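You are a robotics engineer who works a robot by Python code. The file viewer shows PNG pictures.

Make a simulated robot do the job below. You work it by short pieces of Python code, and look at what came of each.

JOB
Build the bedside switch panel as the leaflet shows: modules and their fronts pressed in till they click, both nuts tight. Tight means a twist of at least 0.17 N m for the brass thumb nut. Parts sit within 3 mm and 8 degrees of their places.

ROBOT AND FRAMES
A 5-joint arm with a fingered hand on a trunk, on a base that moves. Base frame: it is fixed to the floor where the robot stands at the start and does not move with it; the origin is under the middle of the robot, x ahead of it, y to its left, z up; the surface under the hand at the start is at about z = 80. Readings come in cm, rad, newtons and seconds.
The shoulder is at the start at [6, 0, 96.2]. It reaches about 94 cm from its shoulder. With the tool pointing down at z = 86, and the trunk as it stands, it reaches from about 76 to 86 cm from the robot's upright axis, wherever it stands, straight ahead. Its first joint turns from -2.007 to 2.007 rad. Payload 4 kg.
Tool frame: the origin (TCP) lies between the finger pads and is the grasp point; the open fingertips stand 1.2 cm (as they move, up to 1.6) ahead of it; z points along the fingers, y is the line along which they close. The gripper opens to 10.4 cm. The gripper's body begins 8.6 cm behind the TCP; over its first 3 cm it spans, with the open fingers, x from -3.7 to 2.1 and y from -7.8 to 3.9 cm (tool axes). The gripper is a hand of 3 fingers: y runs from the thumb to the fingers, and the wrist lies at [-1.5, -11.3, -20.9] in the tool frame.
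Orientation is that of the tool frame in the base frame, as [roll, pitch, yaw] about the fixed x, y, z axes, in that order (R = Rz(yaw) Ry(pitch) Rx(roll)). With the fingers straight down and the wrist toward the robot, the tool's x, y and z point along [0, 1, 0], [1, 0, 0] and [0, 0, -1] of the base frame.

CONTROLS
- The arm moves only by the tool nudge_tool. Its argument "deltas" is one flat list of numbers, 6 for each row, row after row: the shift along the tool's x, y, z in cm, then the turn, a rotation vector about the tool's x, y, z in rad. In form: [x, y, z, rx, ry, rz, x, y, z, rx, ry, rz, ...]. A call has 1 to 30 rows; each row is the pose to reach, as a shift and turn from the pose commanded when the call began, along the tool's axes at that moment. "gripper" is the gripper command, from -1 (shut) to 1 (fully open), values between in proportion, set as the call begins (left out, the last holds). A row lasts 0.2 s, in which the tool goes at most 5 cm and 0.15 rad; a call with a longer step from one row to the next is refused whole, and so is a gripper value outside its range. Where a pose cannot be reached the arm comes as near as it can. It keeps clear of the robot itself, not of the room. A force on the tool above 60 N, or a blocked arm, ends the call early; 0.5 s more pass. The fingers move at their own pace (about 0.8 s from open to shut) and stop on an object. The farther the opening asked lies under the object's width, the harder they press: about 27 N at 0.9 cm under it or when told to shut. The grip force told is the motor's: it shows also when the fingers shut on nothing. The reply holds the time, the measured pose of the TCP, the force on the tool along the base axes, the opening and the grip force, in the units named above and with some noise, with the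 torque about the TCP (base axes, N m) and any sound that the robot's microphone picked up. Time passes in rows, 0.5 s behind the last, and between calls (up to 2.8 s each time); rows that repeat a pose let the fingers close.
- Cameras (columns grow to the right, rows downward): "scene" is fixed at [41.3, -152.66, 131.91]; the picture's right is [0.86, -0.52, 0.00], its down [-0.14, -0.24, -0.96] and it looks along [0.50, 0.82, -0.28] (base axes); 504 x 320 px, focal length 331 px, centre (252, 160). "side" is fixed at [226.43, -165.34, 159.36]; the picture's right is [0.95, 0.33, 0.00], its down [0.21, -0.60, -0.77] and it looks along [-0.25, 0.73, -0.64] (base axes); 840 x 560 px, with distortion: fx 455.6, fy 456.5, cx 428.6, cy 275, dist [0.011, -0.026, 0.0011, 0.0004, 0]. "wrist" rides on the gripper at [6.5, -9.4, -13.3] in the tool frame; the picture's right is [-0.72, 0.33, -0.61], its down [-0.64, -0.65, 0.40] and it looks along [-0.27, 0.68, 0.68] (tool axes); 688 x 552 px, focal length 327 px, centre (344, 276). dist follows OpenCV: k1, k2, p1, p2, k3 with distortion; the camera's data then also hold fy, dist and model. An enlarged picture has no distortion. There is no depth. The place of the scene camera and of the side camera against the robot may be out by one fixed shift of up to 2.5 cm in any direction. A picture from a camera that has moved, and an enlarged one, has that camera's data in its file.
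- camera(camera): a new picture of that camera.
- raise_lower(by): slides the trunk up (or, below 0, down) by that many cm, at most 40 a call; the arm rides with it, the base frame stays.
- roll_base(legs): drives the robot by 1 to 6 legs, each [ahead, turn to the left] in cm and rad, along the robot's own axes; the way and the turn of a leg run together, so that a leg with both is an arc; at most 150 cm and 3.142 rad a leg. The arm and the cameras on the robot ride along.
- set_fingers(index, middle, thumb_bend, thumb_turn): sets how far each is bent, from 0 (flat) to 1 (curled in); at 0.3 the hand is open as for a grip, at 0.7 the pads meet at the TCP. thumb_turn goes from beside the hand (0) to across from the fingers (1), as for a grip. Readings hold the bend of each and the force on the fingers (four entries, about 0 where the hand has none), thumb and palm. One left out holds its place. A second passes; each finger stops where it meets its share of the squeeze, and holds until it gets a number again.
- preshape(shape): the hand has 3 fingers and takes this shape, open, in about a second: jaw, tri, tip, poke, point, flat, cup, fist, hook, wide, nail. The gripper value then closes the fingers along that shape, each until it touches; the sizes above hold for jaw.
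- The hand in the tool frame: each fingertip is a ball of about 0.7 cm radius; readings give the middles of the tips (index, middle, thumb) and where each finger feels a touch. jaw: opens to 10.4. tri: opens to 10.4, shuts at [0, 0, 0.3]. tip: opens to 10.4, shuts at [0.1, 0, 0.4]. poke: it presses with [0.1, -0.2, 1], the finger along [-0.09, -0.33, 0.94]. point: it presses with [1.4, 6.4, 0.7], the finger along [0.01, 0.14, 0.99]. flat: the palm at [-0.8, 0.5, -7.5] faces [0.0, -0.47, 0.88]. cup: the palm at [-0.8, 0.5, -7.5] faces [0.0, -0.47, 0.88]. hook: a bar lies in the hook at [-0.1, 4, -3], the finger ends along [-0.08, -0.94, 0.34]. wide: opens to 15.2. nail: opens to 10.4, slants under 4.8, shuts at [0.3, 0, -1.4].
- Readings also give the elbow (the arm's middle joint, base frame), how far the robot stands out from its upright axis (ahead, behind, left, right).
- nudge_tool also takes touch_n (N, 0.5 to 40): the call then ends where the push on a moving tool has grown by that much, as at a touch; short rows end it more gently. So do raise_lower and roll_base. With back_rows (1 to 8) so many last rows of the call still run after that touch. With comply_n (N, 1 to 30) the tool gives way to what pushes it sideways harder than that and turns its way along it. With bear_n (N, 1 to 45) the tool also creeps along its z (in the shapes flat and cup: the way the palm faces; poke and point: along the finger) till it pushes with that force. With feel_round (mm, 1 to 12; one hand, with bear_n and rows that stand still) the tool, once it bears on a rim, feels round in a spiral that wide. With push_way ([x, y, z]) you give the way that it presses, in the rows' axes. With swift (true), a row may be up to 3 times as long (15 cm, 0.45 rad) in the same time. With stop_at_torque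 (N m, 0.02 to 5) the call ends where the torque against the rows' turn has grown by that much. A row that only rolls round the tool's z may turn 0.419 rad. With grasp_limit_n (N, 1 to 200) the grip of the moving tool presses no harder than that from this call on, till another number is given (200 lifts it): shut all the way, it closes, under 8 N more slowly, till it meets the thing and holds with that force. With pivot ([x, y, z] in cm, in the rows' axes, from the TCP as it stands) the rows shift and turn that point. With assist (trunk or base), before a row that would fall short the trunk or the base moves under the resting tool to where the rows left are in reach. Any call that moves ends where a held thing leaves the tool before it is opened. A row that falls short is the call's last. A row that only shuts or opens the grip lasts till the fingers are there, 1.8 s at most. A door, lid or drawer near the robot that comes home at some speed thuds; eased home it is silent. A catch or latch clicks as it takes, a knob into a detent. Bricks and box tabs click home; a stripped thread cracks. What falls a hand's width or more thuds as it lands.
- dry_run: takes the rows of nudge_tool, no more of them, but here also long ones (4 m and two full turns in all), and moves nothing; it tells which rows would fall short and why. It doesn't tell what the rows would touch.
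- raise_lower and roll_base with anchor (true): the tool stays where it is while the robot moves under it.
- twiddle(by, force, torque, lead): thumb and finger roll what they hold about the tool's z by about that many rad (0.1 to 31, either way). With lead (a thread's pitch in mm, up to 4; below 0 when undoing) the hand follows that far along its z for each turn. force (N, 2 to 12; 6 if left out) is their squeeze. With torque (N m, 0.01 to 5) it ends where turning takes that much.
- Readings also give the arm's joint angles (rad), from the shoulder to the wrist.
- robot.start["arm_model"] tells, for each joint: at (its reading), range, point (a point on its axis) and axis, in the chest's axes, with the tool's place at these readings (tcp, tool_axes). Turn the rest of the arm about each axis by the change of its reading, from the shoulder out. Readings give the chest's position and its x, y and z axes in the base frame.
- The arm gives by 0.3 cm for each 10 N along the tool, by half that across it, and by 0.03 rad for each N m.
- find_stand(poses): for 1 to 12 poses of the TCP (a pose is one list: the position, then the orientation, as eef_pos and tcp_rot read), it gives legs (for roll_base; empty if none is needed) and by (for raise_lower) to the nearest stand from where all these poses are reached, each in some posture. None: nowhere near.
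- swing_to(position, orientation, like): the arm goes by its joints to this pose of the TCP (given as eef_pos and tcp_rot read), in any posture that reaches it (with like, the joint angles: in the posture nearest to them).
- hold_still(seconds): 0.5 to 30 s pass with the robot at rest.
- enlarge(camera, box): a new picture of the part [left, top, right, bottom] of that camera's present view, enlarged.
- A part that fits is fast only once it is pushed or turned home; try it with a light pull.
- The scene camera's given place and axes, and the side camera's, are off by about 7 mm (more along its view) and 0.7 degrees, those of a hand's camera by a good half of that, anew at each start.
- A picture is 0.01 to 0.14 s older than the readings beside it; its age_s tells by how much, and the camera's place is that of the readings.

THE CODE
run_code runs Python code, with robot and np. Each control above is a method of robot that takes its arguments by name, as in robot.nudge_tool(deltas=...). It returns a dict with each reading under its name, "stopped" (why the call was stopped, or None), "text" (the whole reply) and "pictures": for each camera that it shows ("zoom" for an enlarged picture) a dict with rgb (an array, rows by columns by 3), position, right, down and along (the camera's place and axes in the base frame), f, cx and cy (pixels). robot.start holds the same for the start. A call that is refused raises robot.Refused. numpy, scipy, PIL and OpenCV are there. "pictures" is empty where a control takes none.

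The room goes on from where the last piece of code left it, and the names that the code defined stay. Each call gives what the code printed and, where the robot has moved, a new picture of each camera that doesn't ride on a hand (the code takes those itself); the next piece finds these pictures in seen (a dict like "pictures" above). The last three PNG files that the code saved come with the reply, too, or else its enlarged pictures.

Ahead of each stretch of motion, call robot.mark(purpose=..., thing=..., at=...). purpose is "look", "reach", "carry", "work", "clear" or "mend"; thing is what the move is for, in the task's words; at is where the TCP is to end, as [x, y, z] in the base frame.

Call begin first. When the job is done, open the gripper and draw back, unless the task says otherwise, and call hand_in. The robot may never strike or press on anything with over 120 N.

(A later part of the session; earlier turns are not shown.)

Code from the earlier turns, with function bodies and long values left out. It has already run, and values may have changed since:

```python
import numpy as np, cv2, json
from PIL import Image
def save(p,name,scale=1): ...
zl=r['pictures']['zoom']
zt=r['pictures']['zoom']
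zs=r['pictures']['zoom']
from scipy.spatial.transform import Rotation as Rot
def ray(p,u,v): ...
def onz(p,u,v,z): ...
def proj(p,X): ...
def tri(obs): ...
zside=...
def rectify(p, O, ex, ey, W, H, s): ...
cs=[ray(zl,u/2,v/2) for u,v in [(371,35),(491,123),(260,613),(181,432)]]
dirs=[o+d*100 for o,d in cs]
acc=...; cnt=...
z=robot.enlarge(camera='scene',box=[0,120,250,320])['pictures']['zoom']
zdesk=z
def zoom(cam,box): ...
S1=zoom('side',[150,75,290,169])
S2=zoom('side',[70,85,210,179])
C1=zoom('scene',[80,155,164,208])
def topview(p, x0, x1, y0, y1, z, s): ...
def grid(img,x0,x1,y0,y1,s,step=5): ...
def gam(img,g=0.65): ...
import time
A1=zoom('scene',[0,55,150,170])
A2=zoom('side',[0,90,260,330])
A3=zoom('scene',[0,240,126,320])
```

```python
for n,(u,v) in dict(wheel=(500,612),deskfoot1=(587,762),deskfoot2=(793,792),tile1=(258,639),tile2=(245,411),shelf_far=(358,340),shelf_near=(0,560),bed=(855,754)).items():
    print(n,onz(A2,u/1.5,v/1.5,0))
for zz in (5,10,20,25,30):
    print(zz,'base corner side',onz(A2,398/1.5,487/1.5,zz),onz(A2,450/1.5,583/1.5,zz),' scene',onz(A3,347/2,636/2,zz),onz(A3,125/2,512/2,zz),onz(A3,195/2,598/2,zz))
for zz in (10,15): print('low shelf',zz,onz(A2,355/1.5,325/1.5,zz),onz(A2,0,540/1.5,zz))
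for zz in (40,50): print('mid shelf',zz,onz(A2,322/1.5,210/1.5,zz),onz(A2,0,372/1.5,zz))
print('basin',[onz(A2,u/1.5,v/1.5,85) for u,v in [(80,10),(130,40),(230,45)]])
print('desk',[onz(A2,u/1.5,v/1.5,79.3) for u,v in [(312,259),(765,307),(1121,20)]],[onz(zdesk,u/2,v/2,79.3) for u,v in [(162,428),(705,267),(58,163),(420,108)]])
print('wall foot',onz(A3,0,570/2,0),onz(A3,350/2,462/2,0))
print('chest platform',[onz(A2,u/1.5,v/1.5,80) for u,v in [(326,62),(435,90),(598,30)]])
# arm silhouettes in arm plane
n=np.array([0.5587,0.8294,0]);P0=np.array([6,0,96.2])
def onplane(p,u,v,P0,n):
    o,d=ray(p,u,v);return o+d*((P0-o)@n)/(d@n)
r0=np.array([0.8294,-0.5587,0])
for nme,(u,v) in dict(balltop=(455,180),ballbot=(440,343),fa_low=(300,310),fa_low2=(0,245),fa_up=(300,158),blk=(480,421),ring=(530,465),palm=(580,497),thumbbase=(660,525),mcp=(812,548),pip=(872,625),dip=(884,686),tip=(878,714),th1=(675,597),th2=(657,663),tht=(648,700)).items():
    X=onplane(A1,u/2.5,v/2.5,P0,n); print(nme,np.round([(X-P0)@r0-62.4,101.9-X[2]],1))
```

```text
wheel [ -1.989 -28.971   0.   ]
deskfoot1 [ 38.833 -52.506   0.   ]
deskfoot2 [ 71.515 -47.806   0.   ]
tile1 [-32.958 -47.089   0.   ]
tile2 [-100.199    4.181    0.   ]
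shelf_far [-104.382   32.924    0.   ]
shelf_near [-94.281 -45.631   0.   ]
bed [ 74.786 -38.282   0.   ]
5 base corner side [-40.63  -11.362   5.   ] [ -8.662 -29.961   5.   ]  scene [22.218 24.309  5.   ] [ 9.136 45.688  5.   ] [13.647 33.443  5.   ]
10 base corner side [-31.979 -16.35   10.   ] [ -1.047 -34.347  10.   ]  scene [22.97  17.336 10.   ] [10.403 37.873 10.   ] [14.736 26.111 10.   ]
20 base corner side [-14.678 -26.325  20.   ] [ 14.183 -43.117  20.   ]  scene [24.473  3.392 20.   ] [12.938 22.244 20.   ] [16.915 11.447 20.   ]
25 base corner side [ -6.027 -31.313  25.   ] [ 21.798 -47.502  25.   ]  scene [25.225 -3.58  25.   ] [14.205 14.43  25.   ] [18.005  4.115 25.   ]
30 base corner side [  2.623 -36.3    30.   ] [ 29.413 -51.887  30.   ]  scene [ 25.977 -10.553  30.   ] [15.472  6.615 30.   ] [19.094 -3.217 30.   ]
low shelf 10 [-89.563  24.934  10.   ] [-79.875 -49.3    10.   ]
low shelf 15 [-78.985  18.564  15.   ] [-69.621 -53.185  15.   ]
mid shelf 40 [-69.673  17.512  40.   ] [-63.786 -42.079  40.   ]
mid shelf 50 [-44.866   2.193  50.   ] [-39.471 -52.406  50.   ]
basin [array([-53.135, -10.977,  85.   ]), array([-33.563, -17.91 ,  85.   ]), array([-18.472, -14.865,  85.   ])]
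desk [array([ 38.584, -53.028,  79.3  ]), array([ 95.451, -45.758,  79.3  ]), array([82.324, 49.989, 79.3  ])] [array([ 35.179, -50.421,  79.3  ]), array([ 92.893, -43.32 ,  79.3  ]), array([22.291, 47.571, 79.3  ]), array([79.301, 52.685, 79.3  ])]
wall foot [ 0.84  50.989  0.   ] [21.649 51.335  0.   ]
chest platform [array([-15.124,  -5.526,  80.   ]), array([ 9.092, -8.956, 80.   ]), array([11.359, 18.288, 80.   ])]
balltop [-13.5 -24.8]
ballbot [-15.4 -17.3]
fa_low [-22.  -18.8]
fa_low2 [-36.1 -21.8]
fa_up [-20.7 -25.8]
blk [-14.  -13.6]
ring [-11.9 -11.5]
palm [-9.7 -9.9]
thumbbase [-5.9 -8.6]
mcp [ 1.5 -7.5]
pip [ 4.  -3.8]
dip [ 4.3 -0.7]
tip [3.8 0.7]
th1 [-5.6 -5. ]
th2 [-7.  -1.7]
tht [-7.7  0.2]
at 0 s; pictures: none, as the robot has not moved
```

```python
W1=zoom('wrist',[0,60,300,440]); save(W1,'a.png',1.6); print(W1['f'],W1['cx'],W1['cy'],W1['rgb'].shape,W1['position'])
W2=zoom('wrist',[170,410,350,552]); save(W2,'b.png',1.4); print(W2['f'],W2['cx'],W2['cy'],W2['position'])
W3=zoom('wrist',[320,210,440,306]); save(W3,'c.png',1); print(W3['f'],W3['cx'],W3['cy'],W3['position'])
r=robot.camera(camera='wrist'); print(r.keys()); print(r['text'])
```

```text
475.4 499.7 313.8 (552, 688, 3) [ 54.38 -22.83 115.24]
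1251.0 665.1 -502.9 [ 54.38 -22.83 115.24]
1876.5 137.6 379.2 [ 54.38 -22.83 115.24]
dict_keys(['stopped', 'text', 'taken', 'pictures'])
taken
at 0 s; pictures: a.png, b.png, c.png
```

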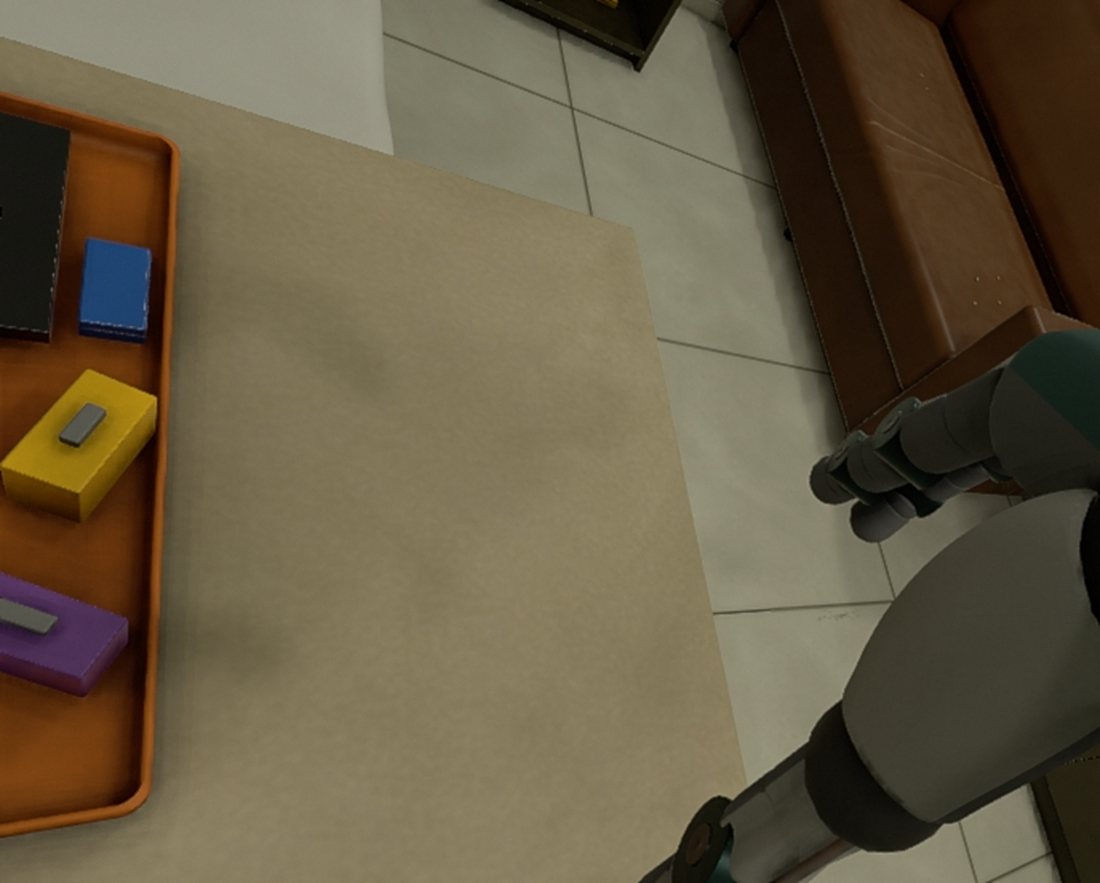

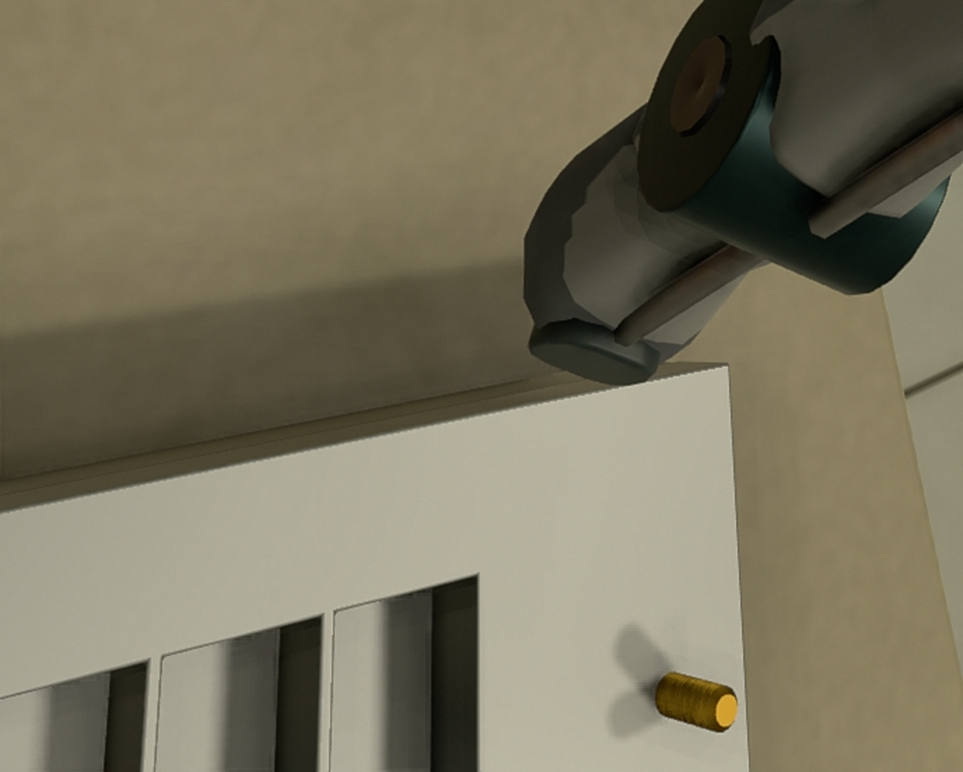

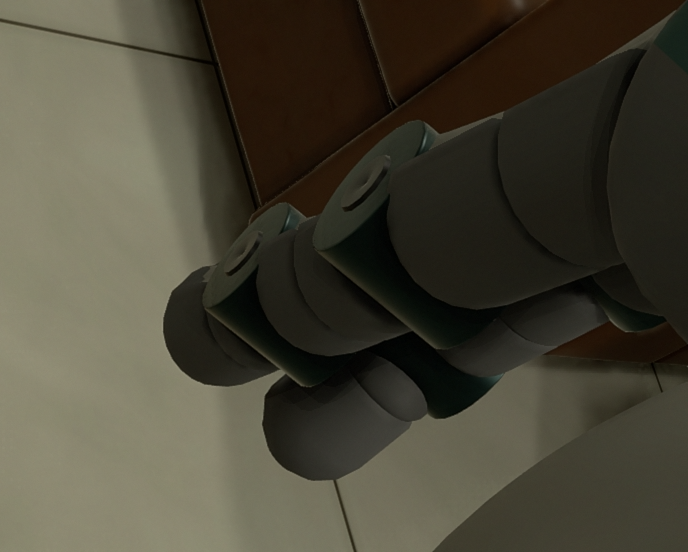

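```python
from scipy.optimize import least_squares
def camR(p): 
    M=np.array([p['right'],p['down'],p['along']],float).T
    U,_,Vt=np.linalg.svd(M); return U@Vt
def corr_fixed(p,c):
    q=dict(p); R=Rot.from_rotvec(c[3:]).as_matrix()@camR(p)
    q['position']=np.array(p['position'])+c[:3]; q['right'],q['down'],q['along']=R.T; return q
def corr_wrist(p,c):
    q=dict(p); R0=camR(p); R=R0@Rot.from_rotvec(c[3:]).as_matrix()
    q['position']=np.array(p['position'])+R0@c[:3]; q['right'],q['down'],q['along']=R.T; return q
st=robot.start
Rt=Rot.from_euler('xyz',st['tcp_rot']).as_matrix(); Pt=np.array([58.6,-33.56,101.9])
tips=Pt+np.array([[0.6,5.9,0.3],[-1.1,5.9,0.4],[0,-5.95,0.2]])@Rt.T
known={'index':tips[0],'middle':tips[1],'thumb':tips[2]}
obs=[('index','w',W3,222,327),('middle','w',W3,322,420),('thumb','w',W2,608/1.4,265/1.4),
('thumb','c',A1,648/2.5,699/2.5),('middle','c',A1,879/2.5,714/2.5),('middle','s',S2,520/1.6,187/1.6),('index','s',S2,566/1.6,172/1.6),
('studN','w',W2,726/1.4,711/1.4),('studN','s',S2,331/1.6,534/1.6),('studN','c',zdesk,248/2,305/2),
('boxc','w',W2,728/1.4,366/1.4),('boxc','s',S2,399/1.6,599/1.6),('boxc','c',zdesk,302/2,318/2),
('deskc','w',W1,632/1.6,227/1.6),('deskc','s',S2,1268/1.6,851/1.6),('deskc','c',zdesk,705/2,267/2),
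('ytab','w',W1,83/1.6,421/1.6),('ytab','s',zs,339/1.5,557/1.5),('ytab','c',C1,926/2.5,477/2.5),
('trayNR','w',W1,174/1.6,140/1.6),('trayNR','s',zs,683/1.5,660/1.5),('trayNR','c',zt,962/2,325/2),
('trayNL','w',W1,142/1.6,806/1.6),('trayNL','s',zs,52/1.5,601/1.5),('trayNL','c',zt,310/2,482/2),
('dim','s',zs,796/1.5,250/1.5),('dim','c',C1,515/2.5,160/2.5),
('studF','s',S2,938/1.6,270/1.6),('studF','c',zl,532/2,519/2),
('leafTN','c',zl,494/2,124/2),('leafTN','s',zside,310,145),('leafTF','c',zl,372/2,35/2),('leafTF','s',zside,493,73),
('leafBN','c',zl,262/2,615/2),('leafBN','s',S2,856/1.6,297/1.6),
('deskN','c',zdesk,162/2,428/2),('deskN','s',S2,50/1.6,722/1.6),
('deskFR','c',zdesk,420/2,108/2),('deskFR','s',zside,791,261),
('trayFR','c',zt,592/2,110/2),('trayFR','s',zs,1184/1.5,280/1.5),('trayFL','c',zt,32/2,208/2),('trayFL','s',zs,635/1.5,241/1.5),
('boxb','s',S2,436/1.6,683/1.6),('boxb','c',zdesk,305/2,349/2),
('boxFR','s',S2,1043/1.6,305/1.6),('boxFR','c',zl,614/2,527/2),
('strut','s',zside,431,326),('strut','c',zl,584/2,511/2),
]
names=sorted({o[0] for o in obs}-set(known))
X0=np.array([tri([o[2:] for o in obs if o[0]==n])[0] for n in names])
def res(x):
    cc={'w':x[:6],'c':x[6:12],'s':x[12:18]}; sh=x[18:21]
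    P=dict(known); P.update(zip(names,x[21:].reshape(-1,3)))
    out=[]
    for n,c,p,u,v in obs:
        q=corr_wrist(p,cc[c]) if c=='w' else corr_fixed(p,cc[c]+np.r_[sh,0,0,0])
        o,d=ray(q,u,v); e=np.cross(P[n]-o,d); out+=list(e/(0.12))
    out+=list(x[:3]/0.3)+list(x[3:6]/0.005)+list(x[6:9]/0.8)+list(x[9:12]/0.01)+list(x[12:15]/0.8)+list(x[15:18]/0.01)+list(sh/1.5)
    return np.array(out)
sol=least_squares(res,np.r_[np.zeros(21),X0.ravel()]); x=sol.x
print(x[:21]); rr=res(x)[:3*len(obs)].reshape(-1,3); print([(o[0],o[1],round(float(np.linalg.norm(e))*.12,2)) for o,e in zip(obs,rr) if np.linalg.norm(e)>1])
for n,X in zip(names,x[21:].reshape(-1,3)): print(n,X)
CW=x[:6].copy(); CC=x[6:12]+np.r_[x[18:21],0,0,0]; CS=x[12:18]+np.r_[x[18:21],0,0,0]
```

```text
[ 0.014 -0.173 -0.04  -0.005 -0.002 -0.     0.141  0.112 -0.641 -0.002 -0.009 -0.007  0.212  0.545  0.742 -0.003  0.002  0.003  1.241  2.308  0.355]
[('middle', 's', 0.14), ('trayNR', 'c', 0.12), ('trayNL', 'w', 0.12), ('deskN', 'c', 0.13), ('deskN', 's', 0.13), ('strut', 's', 0.12), ('strut', 'c', 0.12)]
boxFR [51.411 -5.193 83.775]
boxb [ 50.553 -41.916  80.28 ]
boxc [ 50.653 -41.962  83.919]
deskFR [82.288 53.196 79.372]
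deskN [ 37.837 -50.095  79.933]
deskc [ 94.966 -42.563  79.893]
dim [66.712 16.177 83.955]
leafBN [34.037 -0.741 80.491]
leafTF [ 43.757  42.449 105.877]
leafTN [ 48.641   1.361 106.162]
strut [50.74   9.232 80.525]
studF [47.379 -6.862 85.556]
studN [ 46.22  -40.421  85.667]
trayFL [53.199 20.687 81.367]
trayFR [81.302 24.584 81.349]
trayNL [ 58.808 -22.566  81.405]
trayNR [ 87.03  -18.808  81.444]
ytab [ 71.122 -18.909  83.576]
at 0 s; pictures: none, as the robot has not moved
```

```python
rng=np.random.default_rng(0)
acc=np.zeros((1350,1890,3));cnt=np.zeros((1350,1890,1))
for i in range(14):
  for box in ([10,114,94,167],[10,148,94,201]):
    dx,dy=rng.uniform(-2,2,2)
    z=zoom('scene',[box[0]+dx,box[1]+dy,box[2]+dx,box[3]+dy])
    src=np.array([proj(z,X) for X in dirs],np.float32)-0.5
    Hm=cv2.getPerspectiveTransform(src,np.array([[0,0],[1890,0],[1890,1350],[0,1350]],np.float32))
    a=cv2.warpPerspective(z['rgb'].astype(np.uint8),Hm,(1890,1350),flags=cv2.INTER_CUBIC)
    m=cv2.erode(cv2.warpPerspective(np.ones(z['rgb'].shape[:2],np.uint8),Hm,(1890,1350),flags=cv2.INTER_NEAREST),np.ones((15,15),np.uint8))
    acc+=a*m[...,None];cnt+=m[...,None]
L=np.clip(acc/np.maximum(cnt,1)*1.5,0,255).astype(np.uint8)
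print(z['cx'],z['cy'])
top=np.hstack([L[130:540,1360:1840],L[530:940,900:1380]])
bot=L[990:1300,1130:1830]
bot=cv2.resize(bot,(960,425),interpolation=cv2.INTER_CUBIC)
Image.fromarray(np.vstack([top,bot])).save('a.png')
```

```text
1456.2 81.4
at 0 s; pictures: a.png
```

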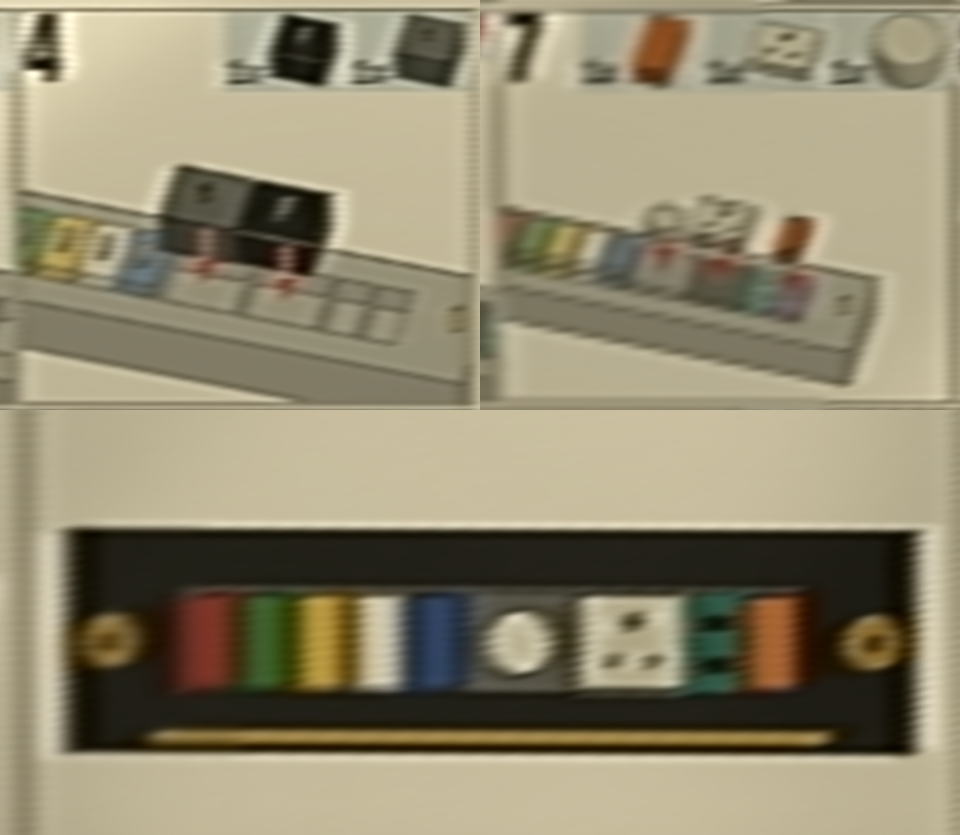

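```python
lib=r'''
AM=robot.start['arm_model']; JI=[0,1,3,5,6]
Q0=np.array(AM['at'])[JI]; QR=np.array(AM['range'])[JI]
JP=np.array(AM['point'])[JI]; JA=np.array(AM['axis'],float)[JI]; JA/=np.linalg.norm(JA,axis=1)[:,None]
_U,_s,_V=np.linalg.svd(np.array(AM['tool_axes']).T); RT0=_U@_V; PT0=np.array(AM['tcp'])
WT=RT0.T@(JP[3]-PT0); AT=RT0.T@JA[4]
def Rz(a): return Rot.from_rotvec([0,0,a]).as_matrix()
def Rx(a): return Rot.from_rotvec([a,0,0]).as_matrix()
def Ry(a): return Rot.from_rotvec([0,a,0]).as_matrix()
D=np.pi/180
def fk(q,B,full=False):
    # B=(x,y,z,heading) of chest
    R=np.eye(3);t=np.zeros(3);pts=[]
    for i in range(5):
        pts.append(R@JP[i]+t)
        Ri=Rot.from_rotvec(JA[i]*(q[i]-Q0[i])).as_matrix()
        t=t+R@(JP[i]-Ri@JP[i]);R=R@Ri
    Rb=Rz(B[3]);c=np.array(B[:3])
    P=Rb@(R@PT0+t)+c;RR=Rb@R@RT0
    if full: return P,RR,[Rb@p+c for p in pts]
    return P,RR
def shoulder(B): return np.array([B[0]+6*np.cos(B[3]),B[1]+6*np.sin(B[3]),B[2]+0.01])
_e=JP[2]-JP[1];_f=JP[3]-JP[2]
L1=np.linalg.norm(_e);L2=np.linalg.norm(_f)
O1=np.arccos(_e[2]/L1)-Q0[1];O2=np.arccos(_f[2]/L2)-Q0[1]-Q0[2]
def wrap(a): return (a+np.pi)%(2*np.pi)-np.pi
def ik(P,R,B):
    W=P+R@WT;S=shoulder(B);v=W-S;be=np.arctan2(v[1],v[0]);d=np.hypot(v[0],v[1]);L=np.linalg.norm(v)
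    if L>L1+L2: return None
    a1=np.arctan2(d,v[2])-np.arccos((L1*L1+L*L-L2*L2)/(2*L1*L))
    a2=np.arctan2(d-L1*np.sin(a1),v[2]-L1*np.cos(a1))
    a=R@AT;r=np.array([np.cos(be),np.sin(be),0]);a3=np.arctan2(a@r,a[2])%(2*np.pi)
    q=np.array([wrap(B[3]-be),a1-O1,a2-O2-(a1-O1),0,0]);q[3]=a3-q[1]-q[2]
    _,R1=fk(q,B);q[4]=Rot.from_matrix(R1.T@R).as_rotvec()@AT
    return q
def inrange(q,m=0.0): return q is not None and bool(np.all(q>=QR[:,0]+m) and np.all(q<=QR[:,1]-m))
RD=np.array([[0,1,0],[1,0,0],[0,0,-1.]]).T
def Rof(g,th,ph): return Rz(g)@RD@Rx(-th)@Ry(ph)
def orient(P,g,th,B,off=np.zeros(3)):
    # closing line at azimuth g, finger side lower by th; tilt about the closing line solved; P is where tool point off lies
    S=shoulder(B);ph=0.
    def f(ph):
        R=Rof(g,th,ph);v=(P-R@off+R@WT-S)[:2];a=R@AT;return (v[0]*a[1]-v[1]*a[0])/np.linalg.norm(v)
    for _ in range(12):
        e=f(ph);ph-=np.clip(e/((f(ph+1e-4)-e)/1e-4),-.3,.3)
        if abs(e)<1e-7:break
    if abs(f(ph))>1e-4: return None,None
    return Rof(g,th,ph),ph
def angles(R):
    y=R[:,1];g=np.arctan2(y[1],y[0]);th=np.arcsin(-y[2]);M=Rof(g,th,0).T@R
    return g,th,np.arctan2(M[0,2],M[0,0])
LOG=[]
def upd(r):
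    global cur
    if 'eef_pos' in r: cur=r;LOG.append({k:v for k,v in r.items() if k!='pictures'})
    return r
def getB(r=None):
    r=r or cur;ax=r['chest axes'][0];return np.array([*r['chest position'],np.arctan2(ax[1],ax[0])])
def getq(r=None): return np.array((r or cur)['joint angles'])[JI]
def getT(r=None):
    r=r or cur;return np.array(r['eef_pos'],float),Rot.from_euler('xyz',r['tcp_rot']).as_matrix()
def rows_of(poses,T0):
    P0,R0=T0;out=[]
    for P,R in poses: out+=list(R0.T@(P-P0))+list(Rot.from_matrix(R0.T@R).as_rotvec())
    return [round(float(v),5) for v in out]
def brief(r=None):
    r=r or cur;P,R=getT(r)
    ex={k:v for k,v in r.items() if k not in robot.start and k!='pictures'}
    print('t',r['clock'],'P',P,'ang',np.array(angles(R))/D,'F',r['contact_force'],'M',r['moment'],'w',r['width'],'gf',r['grasp_force'],'stop',r['stopped'],ex)
LEAF=np.array([[34.04,-0.74,80.5],[48.64,1.36,106.1],[43.76,42.45,105.95],[29.2,40.3,80.5]])
def _leafpts():
    pts=[]
    for a in np.linspace(0,1,42):
        for b in np.linspace(0,1,30): pts.append((LEAF[0]*(1-b)+LEAF[1]*b)*(1-a)+(LEAF[3]*(1-b)+LEAF[2]*b)*a)
    for a in (0.2,0.8):
        p0=LEAF[0]*(1-a)+LEAF[3]*a;p1=p0+0.8*(LEAF[1]-LEAF[0]);p2=p0+np.array([17.6,2.1,0])
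        for u in np.linspace(0,1,20):
            for v in np.linspace(0,1-u,max(2,int(16*(1-u)))): pts.append(p0+u*(p1-p0)+v*(p2-p0))
    return np.array(pts)
LP=_leafpts()
def segd(pts,a,b):
    ab=b-a;t=np.clip((pts-a)@ab/max(ab@ab,1e-9),0,1);return np.linalg.norm(pts-a-t[:,None]*ab,axis=1).min()
def clear(q,B,detail=False):
    P,R,p=fk(q,B,True);T=lambda v:P+R@np.array(v);W=p[3];a=R@AT
    c={'upper':segd(LP,p[1],p[2])-5.5,'fore':segd(LP,p[2],W)-4.4,'ring':segd(LP,W+2*a,W+7*a)-4.9,'palm':segd(LP,T([-1.5,-5.5,-12]),T([-.5,1.5,-8.5]))-3,
       'cam':segd(LP,T([6.5,-9.4,-13.3]),T([6.5,-10,-15]))-3,'thumb':segd(LP,T([0,-5,-7]),T([0,-5,0]))-1.5,'fing':segd(LP,T([0,4,-5]),T([0,5,0]))-2.2}
    return c if detail else min(c.values())
def ease(n):
    s=np.arange(1,n+1)/n;return 0.5-0.5*np.cos(np.pi*s)
def jpath(q0,q1,B,vmax=3.5,wmax=0.12):
    ps=[fk(q0+(q1-q0)*s,B) for s in np.linspace(0,1,11)]
    Ln=sum(np.linalg.norm(a[0]-b[0]) for a,b in zip(ps,ps[1:]));An=sum(Rot.from_matrix(a[1].T@b[1]).magnitude() for a,b in zip(ps,ps[1:]))
    n=max(2,int(np.ceil(1.57*max(Ln/vmax,An/wmax))))
    qs=[q0+(q1-q0)*s for s in ease(n)]
    return [fk(q,B) for q in qs],qs
'''
open('lib1.py','w').write(lib); exec(lib)
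cur=robot.start; B=getB(); print(B,WT,AT,L1,L2)
P,R=fk(getq(),B); print(P,getT()[0],Rot.from_matrix(R.T@getT()[1]).as_rotvec(),ik(P,R,B),getq())
# look pose: roll axis vertical
thRV=np.arctan2(AT[1],AT[2]); Rl=Rof(0,thRV,0); print('axis',Rl@AT)
Pl=np.array([57,-11,94.]); ql=ik(Pl,Rl,B); print(ql,clear(ql,B,True))
for B2 in ([-7,0,96.2,0],[-5.5,-.6,96.2,-.78],[-4.9,-1.8,96.2,-1.44]): 
    q2=ik(Pl,Rl,np.array(B2)); print(q2,inrange(q2),q2 is not None and clear(q2,np.array(B2)))
poses,qs=jpath(getq(),ql,B); print(len(poses),min(clear(q,B) for q in qs))
print(robot.dry_run(deltas=rows_of(poses,fk(getq(),B)))['text'])
```

```text
[ 0.02 -0.01 96.16  0.  ] [ -1.503 -11.346 -20.917] [-0.     0.602  0.799] 34.14050233959659 35.657351275718725
[ 58.569 -33.595 101.865] [ 58.66 -33.57 101.88] [-0.001 -0.001  0.001] [0.593 0.363 1.419 0.714 0.005] [0.593 0.363 1.419 0.714 0.005]
axis [ 0.961 -0.    -0.276]
[ 0.403  0.101  2.379 -0.607 -0.115] {'upper': np.float64(26.361401268294802), 'fore': np.float64(12.454043891048721), 'ring': np.float64(11.355839189735159), 'palm': np.float64(14.287628761309083), 'cam': np.float64(5.063063873033888), 'thumb': np.float64(16.377667904556787), 'fing': np.float64(20.445628887319675)}
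[ 0.331  0.257  2.164 -0.556 -0.094] True 4.664002570178568
[-0.573  0.233  2.2   -0.577 -0.058] True 3.8789809053442816
[-1.32   0.288  2.119 -0.555 -0.033] True 3.326451654005214
9 5.063063873033888
every row is in reach
fingertips at the last pose, as now bent (base frame): [[60.3, -20.7, 96.5], [59.9, -22.4, 96.7], [50.9, -18.5, 89.9]]
at 0 s; pictures: scene, side
```

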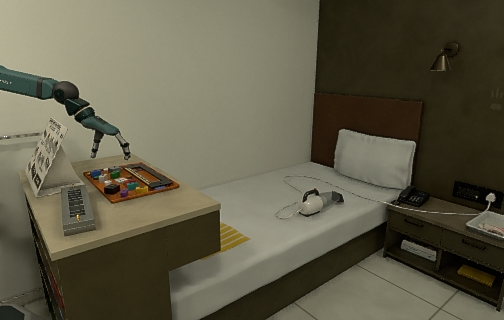

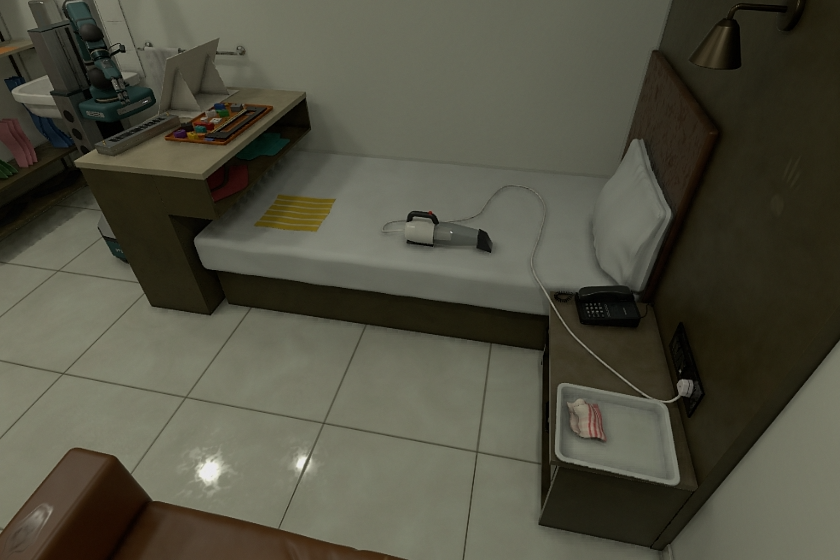

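```python
lib=lib.replace("Rz(g)@RD@Rx(-th)@Ry(ph)","Rz(g)@RD@Rx(th)@Ry(ph)"); open('lib1.py','w').write(lib); exec(lib)
Rl=Rof(0,thRV,0); print('axis',Rl@AT)
for Pl in (np.array([57,-9,94.]),np.array([56,-8,96.])):
  ql=ik(Pl,Rl,B); print(ql,{k:round(float(v),1) for k,v in clear(ql,B,True).items()},Pl+Rl@[6.5,-9.4,-13.3],Pl+Rl@[0,5.9,.4])
  for B2 in ([-7,0,96.2,0],[-5.5,-.6,96.2,-.78],[-4.9,-1.8,96.2,-1.44]): 
    q2=ik(Pl,Rl,np.array(B2)); print(q2,inrange(q2),q2 is not None and clear(q2,np.array(B2)))
  poses,qs=jpath(getq(),ql,B); print(len(poses),min(clear(q,B) for q in qs))
```

```text
axis [ 0. -0. -1.]
[ 0.19   0.529  1.316  1.296 -0.19 ] {'upper': 23.5, 'fore': 12.2, 'ring': 12.5, 'palm': 13.3, 'cam': 7.5, 'thumb': 11.4, 'fing': 18.4} [ 57.498  -2.5   110.279] [61.471 -9.    90.13 ]
[ 0.169  0.791  0.881  1.469 -0.169] True 7.527172507259245
[-0.688  0.773  0.913  1.456 -0.092] True 7.528020006623462
[-1.397  0.919  0.653  1.57  -0.043] True 7.528635228744758
12 7.526809587887525
[ 0.176  0.482  1.334  1.326 -0.176] {'upper': 24.9, 'fore': 13.0, 'ring': 11.8, 'palm': 12.2, 'cam': 7.4, 'thumb': 9.6, 'fing': 16.3} [ 56.498  -1.5   112.279] [60.471 -8.    92.13 ]
[ 0.156  0.739  0.915  1.487 -0.156] True 7.397077821794404
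[-0.703  0.724  0.94   1.477 -0.077] True 7.397838486510963
[-1.412  0.865  0.693  1.583 -0.028] True 7.398373701342203
13 7.396795371616687
at 0 s; pictures: none, as the robot has not moved
```

```python
Pl=np.array([57,-9,95.]); ql=ik(Pl,Rl,B)
poses,qs=jpath(getq(),ql,B)
robot.mark(purpose='reach',thing='red module',at=list(Pl))
r=upd(robot.nudge_tool(deltas=rows_of(poses,fk(getq(),B)))); print(r['text']); print(r['pictures'].keys())
V1=robot.camera(camera='wrist')['pictures']['wrist']; save(V1,'a.png',1.5)
print({k:v for k,v in V1.items() if k!='rgb'}); print(fk(getq(),getB())[0])
```

```text
clock: 2.9
eef_pos: [57.03, -8.99, 95.06]
tcp_rot: [-2.5, 0.0, 1.572]
contact_force: [0.2, 0.2, -0.6]
moment: [-0.01, 0.01, 0.01]
width: 10.35
grasp_force: 0.0
shape: jaw
bend: [0.3, 0.3, 0.3, 0.97]
finger forces: [0.0, 0.1, 0.1, 0.0, 0.1, 0.0]
fingertips: [[0.63, 5.84, 0.32], [-1.08, 5.91, 0.46], [0.01, -5.88, 0.21]]
joint angles: [0.188, 0.522, 0.0, 1.297, 0.0, 1.318, -0.19]
elbow: [25.88, -3.78, 123.41]
joints allow a turn about the tool's z of: [0.0, 0.0]
trunk travel left (down, up): [-47.5, 51.5]
robot x, y, heading: [-0.33, -0.18, -0.004]
stands out: [65.7, 28.6, 32.6, 32.6]
chest position: [0.03, -0.0, 96.16]
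chest axes: [[1.0, 0.0, -0.0001], [0.0, 1.0, -0.0001], [0.0001, 0.0001, 1.0]]
dict_keys([])
{'position': array([ 57.5 ,  -2.31, 111.32]), 'right': array([ 0.63 , -0.717,  0.298]), 'down': array([-0.763, -0.643,  0.068]), 'along': array([ 0.142, -0.27 , -0.952]), 'f': 327.3, 'cx': 344.0, 'cy': 276.0, 'age_s': 0.111}
[57.078 -8.891 95.076]
at 3 s; pictures: scene, side, a.png
```

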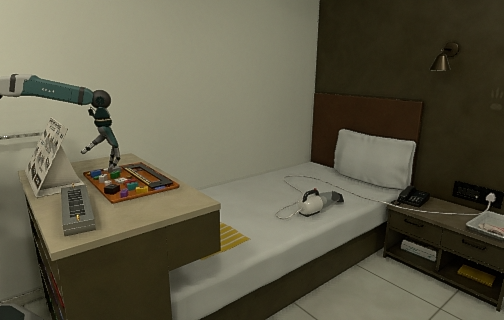

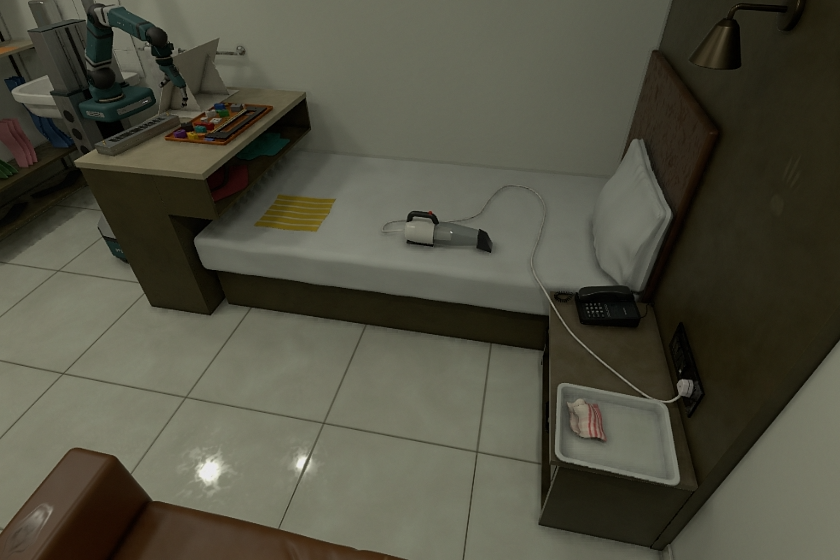

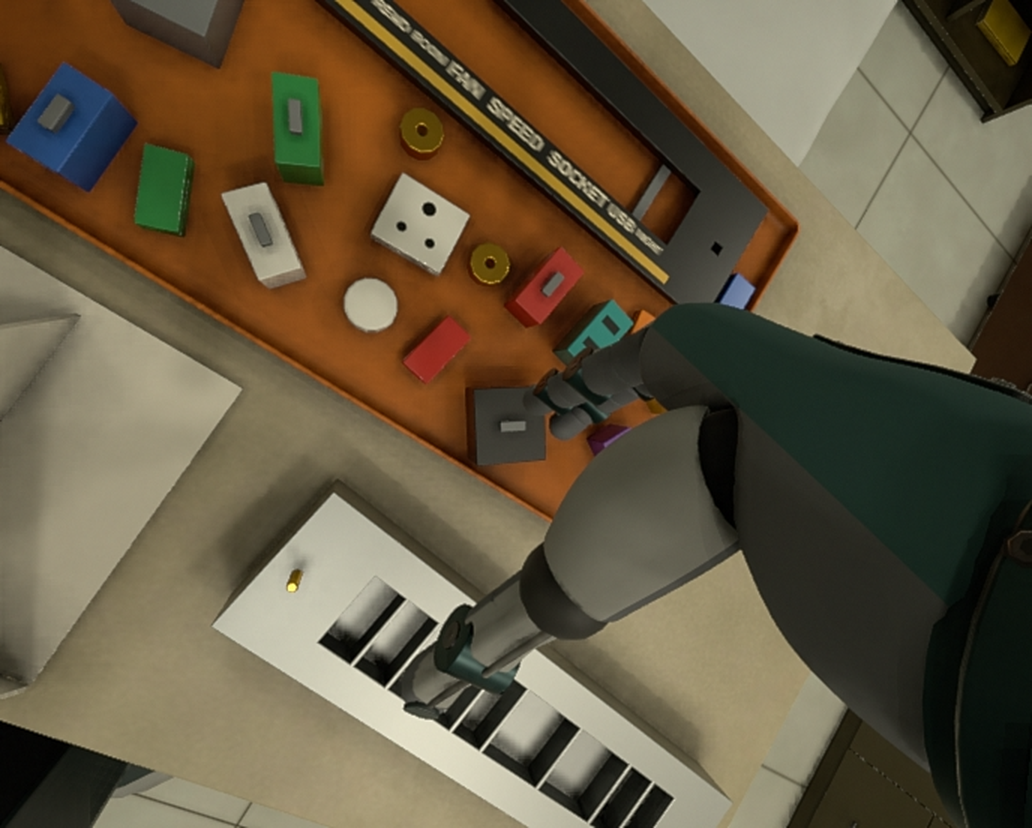

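```python
lib2=r'''
def hires(k=4,region=None):
    # mosaic of the wrist view, k times enlarged
    w,h=688//k,552//k; out=np.zeros((552*k,688*k,3),np.uint8); meta=None
    if region is None: boxes=[(i*w,j*h) for i in range(k) for j in range(k)]
    else:
        l,t,rr,b=[int(v) for v in region]; l=max(l,0);t=max(t,0);rr=min(rr,688);b=min(b,552)
        boxes=[(min(x,688-w),min(y,552-h)) for x in range(l,rr,w) for y in range(t,b,h)]
    for x,y in boxes:
        z=zoom('wrist',[x,y,x+w,y+h]); out[y*k:y*k+552,x*k:x*k+688]=z['rgb']; meta=z
        assert abs(z['f']-327.3*k)<1 and abs(z['cx']+x*k-344*k)<0.6 and abs(z['cy']+y*k-276*k)<0.6,(z['f'],z['cx'],z['cy'],x,y)
    p={kk:meta[kk] for kk in('position','right','down','along','f')}; p.update(rgb=out,cx=344*k,cy=276*k,k=k,reading=cur.copy())
    p['reading'].pop('pictures',None)
    return p
def cw(p): return corr_wrist(p,CW)
def tv(p,x0,x1,y0,y1,z,s,step=1,g=0.7):
    img=gam(topview(p,x0,x1,y0,y1,z,s),g).copy()
    for x in np.arange(np.ceil(x0/step)*step,x1+1e-6,step):
        v=int((x1-x)*s); cv2.line(img,(0,v),(8,v),(0,255,255),1); cv2.putText(img,'%g'%x,(10,v+4),0,0.4,(0,255,255),1)
    for y in np.arange(np.ceil(y0/step)*step,y1+1e-6,step):
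        u=int((y1-y)*s); cv2.line(img,(u,0),(u,8),(0,255,255),1); cv2.putText(img,'%g'%y,(u-8,20),0,0.4,(0,255,255),1)
    return img
def show(img,name='a.png'): Image.fromarray(np.asarray(img).astype(np.uint8)).save(name)
'''
open('lib2.py','w').write(lib2); exec(lib2)
t=time.time(); H1=hires(4); print(time.time()-t)
PICS={'H1':H1}
show(tv(cw(H1),50,86,-24,22,83.2,28,5),'a.png')
show(tv(cw(H1),40,54,-44,-2,83.85,32,5),'b.png')
```

```text
10.44577407836914
at 3 s; pictures: a.png, b.png
```

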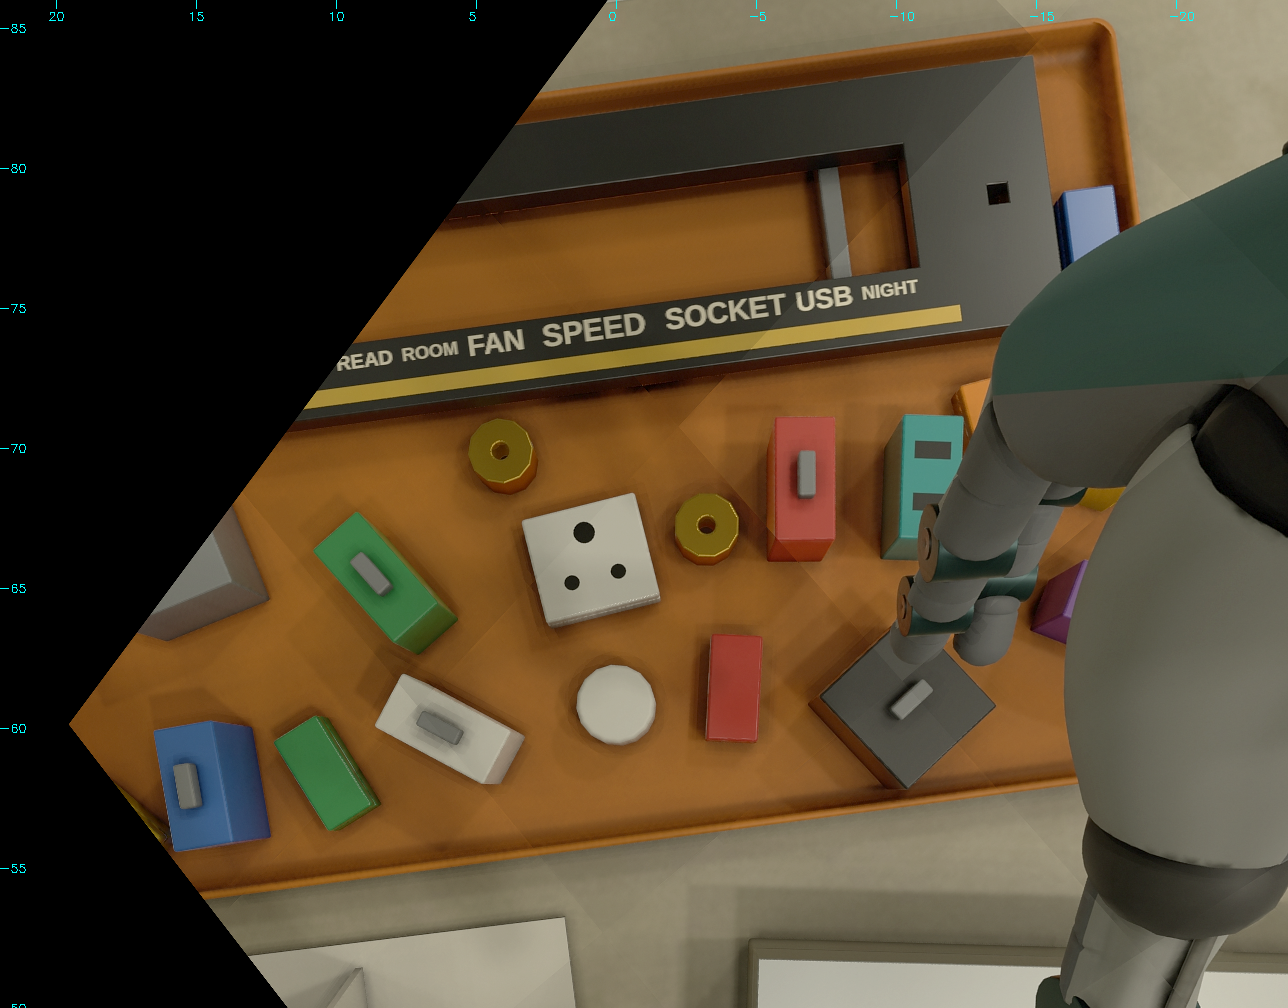

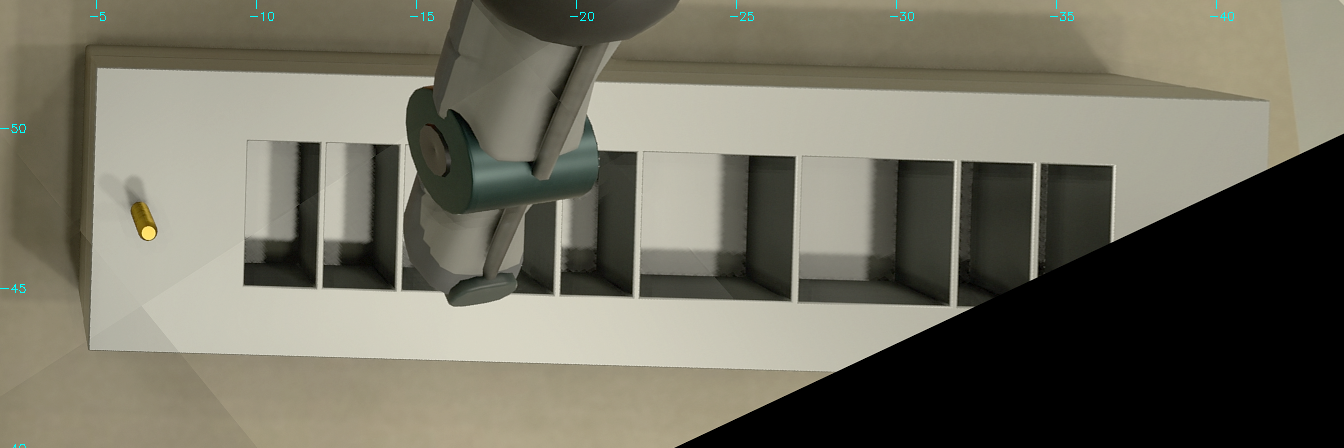

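```python
lib3=r'''
from scipy.ndimage import map_coordinates,gaussian_filter
def prep(p):
    if '_im' not in p:
        im=np.sqrt(np.asarray(p['rgb'],np.float32)/255.); p['_im']=cv2.GaussianBlur(im,(0,0),1.0)
    return p['_im']
def sample(im,uv):
    sh=uv.shape[:-1];m=uv.reshape(-1,2).astype(np.float32)-0.5
    out=np.stack([map_coordinates(im[...,c],[m[:,1],m[:,0]],order=1,mode='nearest') for c in range(3)],-1)
    return out.reshape(*sh,3)
def edgepts(p,segs,rad,n=14,trim=0.1,ming=0.006):
    im=prep(p);out=[]
    for i,(a,b) in enumerate(segs):
        ts=np.linspace(trim,1-trim,n);X=a+ts[:,None]*(b-a);uv=proj(p,X);d=proj(p,b)-proj(p,a)
        if np.linalg.norm(d)<6: continue
        d/=np.linalg.norm(d);nn=np.array([-d[1],d[0]]);ks=np.arange(-rad-1,rad+1.01,0.5)
        g=uv[:,None,None,:]+ks[None,:,None,None]*nn+np.arange(-2,3)[None,None,:,None]*d
        pr=sample(im,g).mean(2);gr=np.linalg.norm(pr[:,2:]-pr[:,:-2],axis=2);kk=ks[1:-1]
        for j in range(n):
            u,v=uv[j]
            if not(3<u<im.shape[1]-3 and 3<v<im.shape[0]-3) or im[int(v),int(u)].max()==0: continue
            m=np.argmax(gr[j]*np.exp(-0.5*(kk/(0.9*rad))**2))
            if m in(0,len(kk)-1) or gr[j,m]<ming: continue
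            y0,y1,y2=gr[j,m-1:m+2];den=y0-2*y1+y2;dl=np.clip(0.5*(y0-y2)/den,-1,1) if den<0 else 0
            out.append((i,uv[j]+(kk[m]+0.5*dl)*nn))
    return out
def linres(p,segs,pts):
    S=np.array(segs);A=proj(p,S[:,0]);Bb=proj(p,S[:,1]);d=Bb-A;d/=np.linalg.norm(d,axis=1)[:,None]
    i=np.array([q[0] for q in pts]);U=np.array([q[1] for q in pts]);e=U-A[i]
    return e[:,0]*d[i,1]-e[:,1]*d[i,0]
def fit(ps,model,x0,sig,rads=(20,10,5,3),n=14,trim=0.1):
    # model(x) -> segments (or one list for each picture); sig prior widths
    if isinstance(ps,dict): ps=[ps];m0=model;model=lambda x:[m0(x)]
    x=np.array(x0,float);x0=x.copy();sig=np.array(sig,float)
    for rad in rads:
        pts=[edgepts(p,s,rad,n,trim) for p,s in zip(ps,model(x))]
        def f(x): return np.concatenate([linres(p,s,q) for p,s,q in zip(ps,model(x),pts) if q]+[(x-x0)/sig*0.7])
        s=least_squares(f,x,loss='cauchy',f_scale=max(0.7,rad/6),x_scale=np.minimum(sig,0.1));x=s.x
    e=f(x)[:-len(x)]
    return x,dict(n=len(e),inl=int((abs(e)<1.5).sum()),med=round(float(np.median(abs(e))),2),pts=pts)
def rect(cx,cy,z,yaw,L,W):
    c=np.array([[L/2,W/2,0],[-L/2,W/2,0],[-L/2,-W/2,0],[L/2,-W/2,0]])@Rz(yaw).T+[cx,cy,z]
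    return [(c[i],c[(i+1)%4]) for i in range(4)]
def overlay(p,segs,pad=60,size=700,pts=None,g=0.7,col=(0,255,255)):
    uv=proj(p,np.array(segs).reshape(-1,3));h,w=p['rgb'].shape[:2]
    l,t=np.maximum(uv.min(0)-pad,0).astype(int);r,b=np.minimum(uv.max(0)+pad,[w,h]).astype(int)
    s=size/max(r-l,b-t);img=cv2.resize(gam(p['rgb'][t:b,l:r],g),None,fx=s,fy=s,interpolation=cv2.INTER_AREA if s<1 else cv2.INTER_CUBIC)
    for a,bb in uv.reshape(-1,2,2):
        A=((a-[l,t])*s-.5)*16;Bq=((bb-[l,t])*s-.5)*16
        cv2.line(img,tuple(int(v) for v in A),tuple(int(v) for v in Bq),col,1,cv2.LINE_AA,4)
    for i,u in pts or []: cv2.circle(img,tuple(int(v) for v in (u-[l,t])*s),1,(255,0,255),-1)
    return img
def tile(imgs,cols):
    h=max(i.shape[0] for i in imgs);w=max(i.shape[1] for i in imgs);rows=-(-len(imgs)//cols);o=np.zeros((rows*h,cols*w,3),np.uint8)
    for k,i in enumerate(imgs): o[k//cols*h:k//cols*h+i.shape[0],k%cols*w:k%cols*w+i.shape[1]]=i
    return o
'''
open('lib3.py','w').write(lib3); exec(lib3)
h=cw(H1); ZM=83.1; ZF=81.6
def at(u,v,z):
    X=np.array([86-v/28,22-u/28,83.2]);uv=proj(h,X);return onz(h,*uv,z)
init={'red':(805,478,0.3,ZM,4.4,2.15),'green':(375,577,41,ZM,4.4,2.15),'white':(443,729,62,ZM,4.4,2.15),'blue':(193,786,9,ZM,4.4,2.15),'black':(908,704,-45,ZM,4.4,4.6),'teal':(932,476,0,ZM,4.4,2.15),
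 'fred':(735,687,-2,ZF,4.0,1.9),'fgreen':(323,773,31,ZF,4,1.9),'fsock':(590,557,14,ZF,4.1,4.3)}
PART={};ims=[]
for n,(u,v,a,z,Ln,Wd) in init.items():
    X=at(u,v,z); m=lambda x:rect(x[0],x[1],z,x[2],x[3],x[4])
    x,inf=fit(h,m,[X[0],X[1],a*D,Ln,Wd],[1,1,.3,.3,.3],rads=(8,5,3)); PART[n]=dict(p=np.array([x[0],x[1],z]),yaw=x[2],L=x[3],W=x[4])
    print(n,x[:2],round(x[2]/D,1),x[3:],inf['n'],inf['inl'],inf['med']); ims.append(overlay(h,m(x),30,330))
show(tile(ims,3),'a.png')
s1=corr_fixed(S1,CS)
show(np.hstack([tv(s1,52,84,-24,-6,ZM,22,5,.55),tv(s1,52,84,6,26,ZM,22,5,.55),tv(s1,52,84,6,26,ZF,22,5,.55)]),'b.png')
```

```text
red [68.974 -6.807] 0.2 [4.42  2.099] 56 55 0.19
green [65.434  8.645] 41.4 [4.401 2.158] 56 56 0.21
white [60.017  6.203] 61.9 [4.425 2.25 ] 56 55 0.07
blue [57.922 15.183] 10.1 [4.436 2.122] 56 53 0.26
black [ 60.97  -10.498] -46.5 [4.36  4.554] 52 50 0.21
teal [ 69.018 -11.31 ] -1.5 [4.423 2.165] 46 42 0.21
fred [61.685 -4.309] -2.8 [3.937 1.94 ] 56 52 0.14
fgreen [58.42  11.232] 32.1 [4.002 1.913] 56 56 0.18
fsock [66.56   1.087] 14.1 [3.996 4.42 ] 56 56 0.07
at 3 s; pictures: a.png, b.png
```

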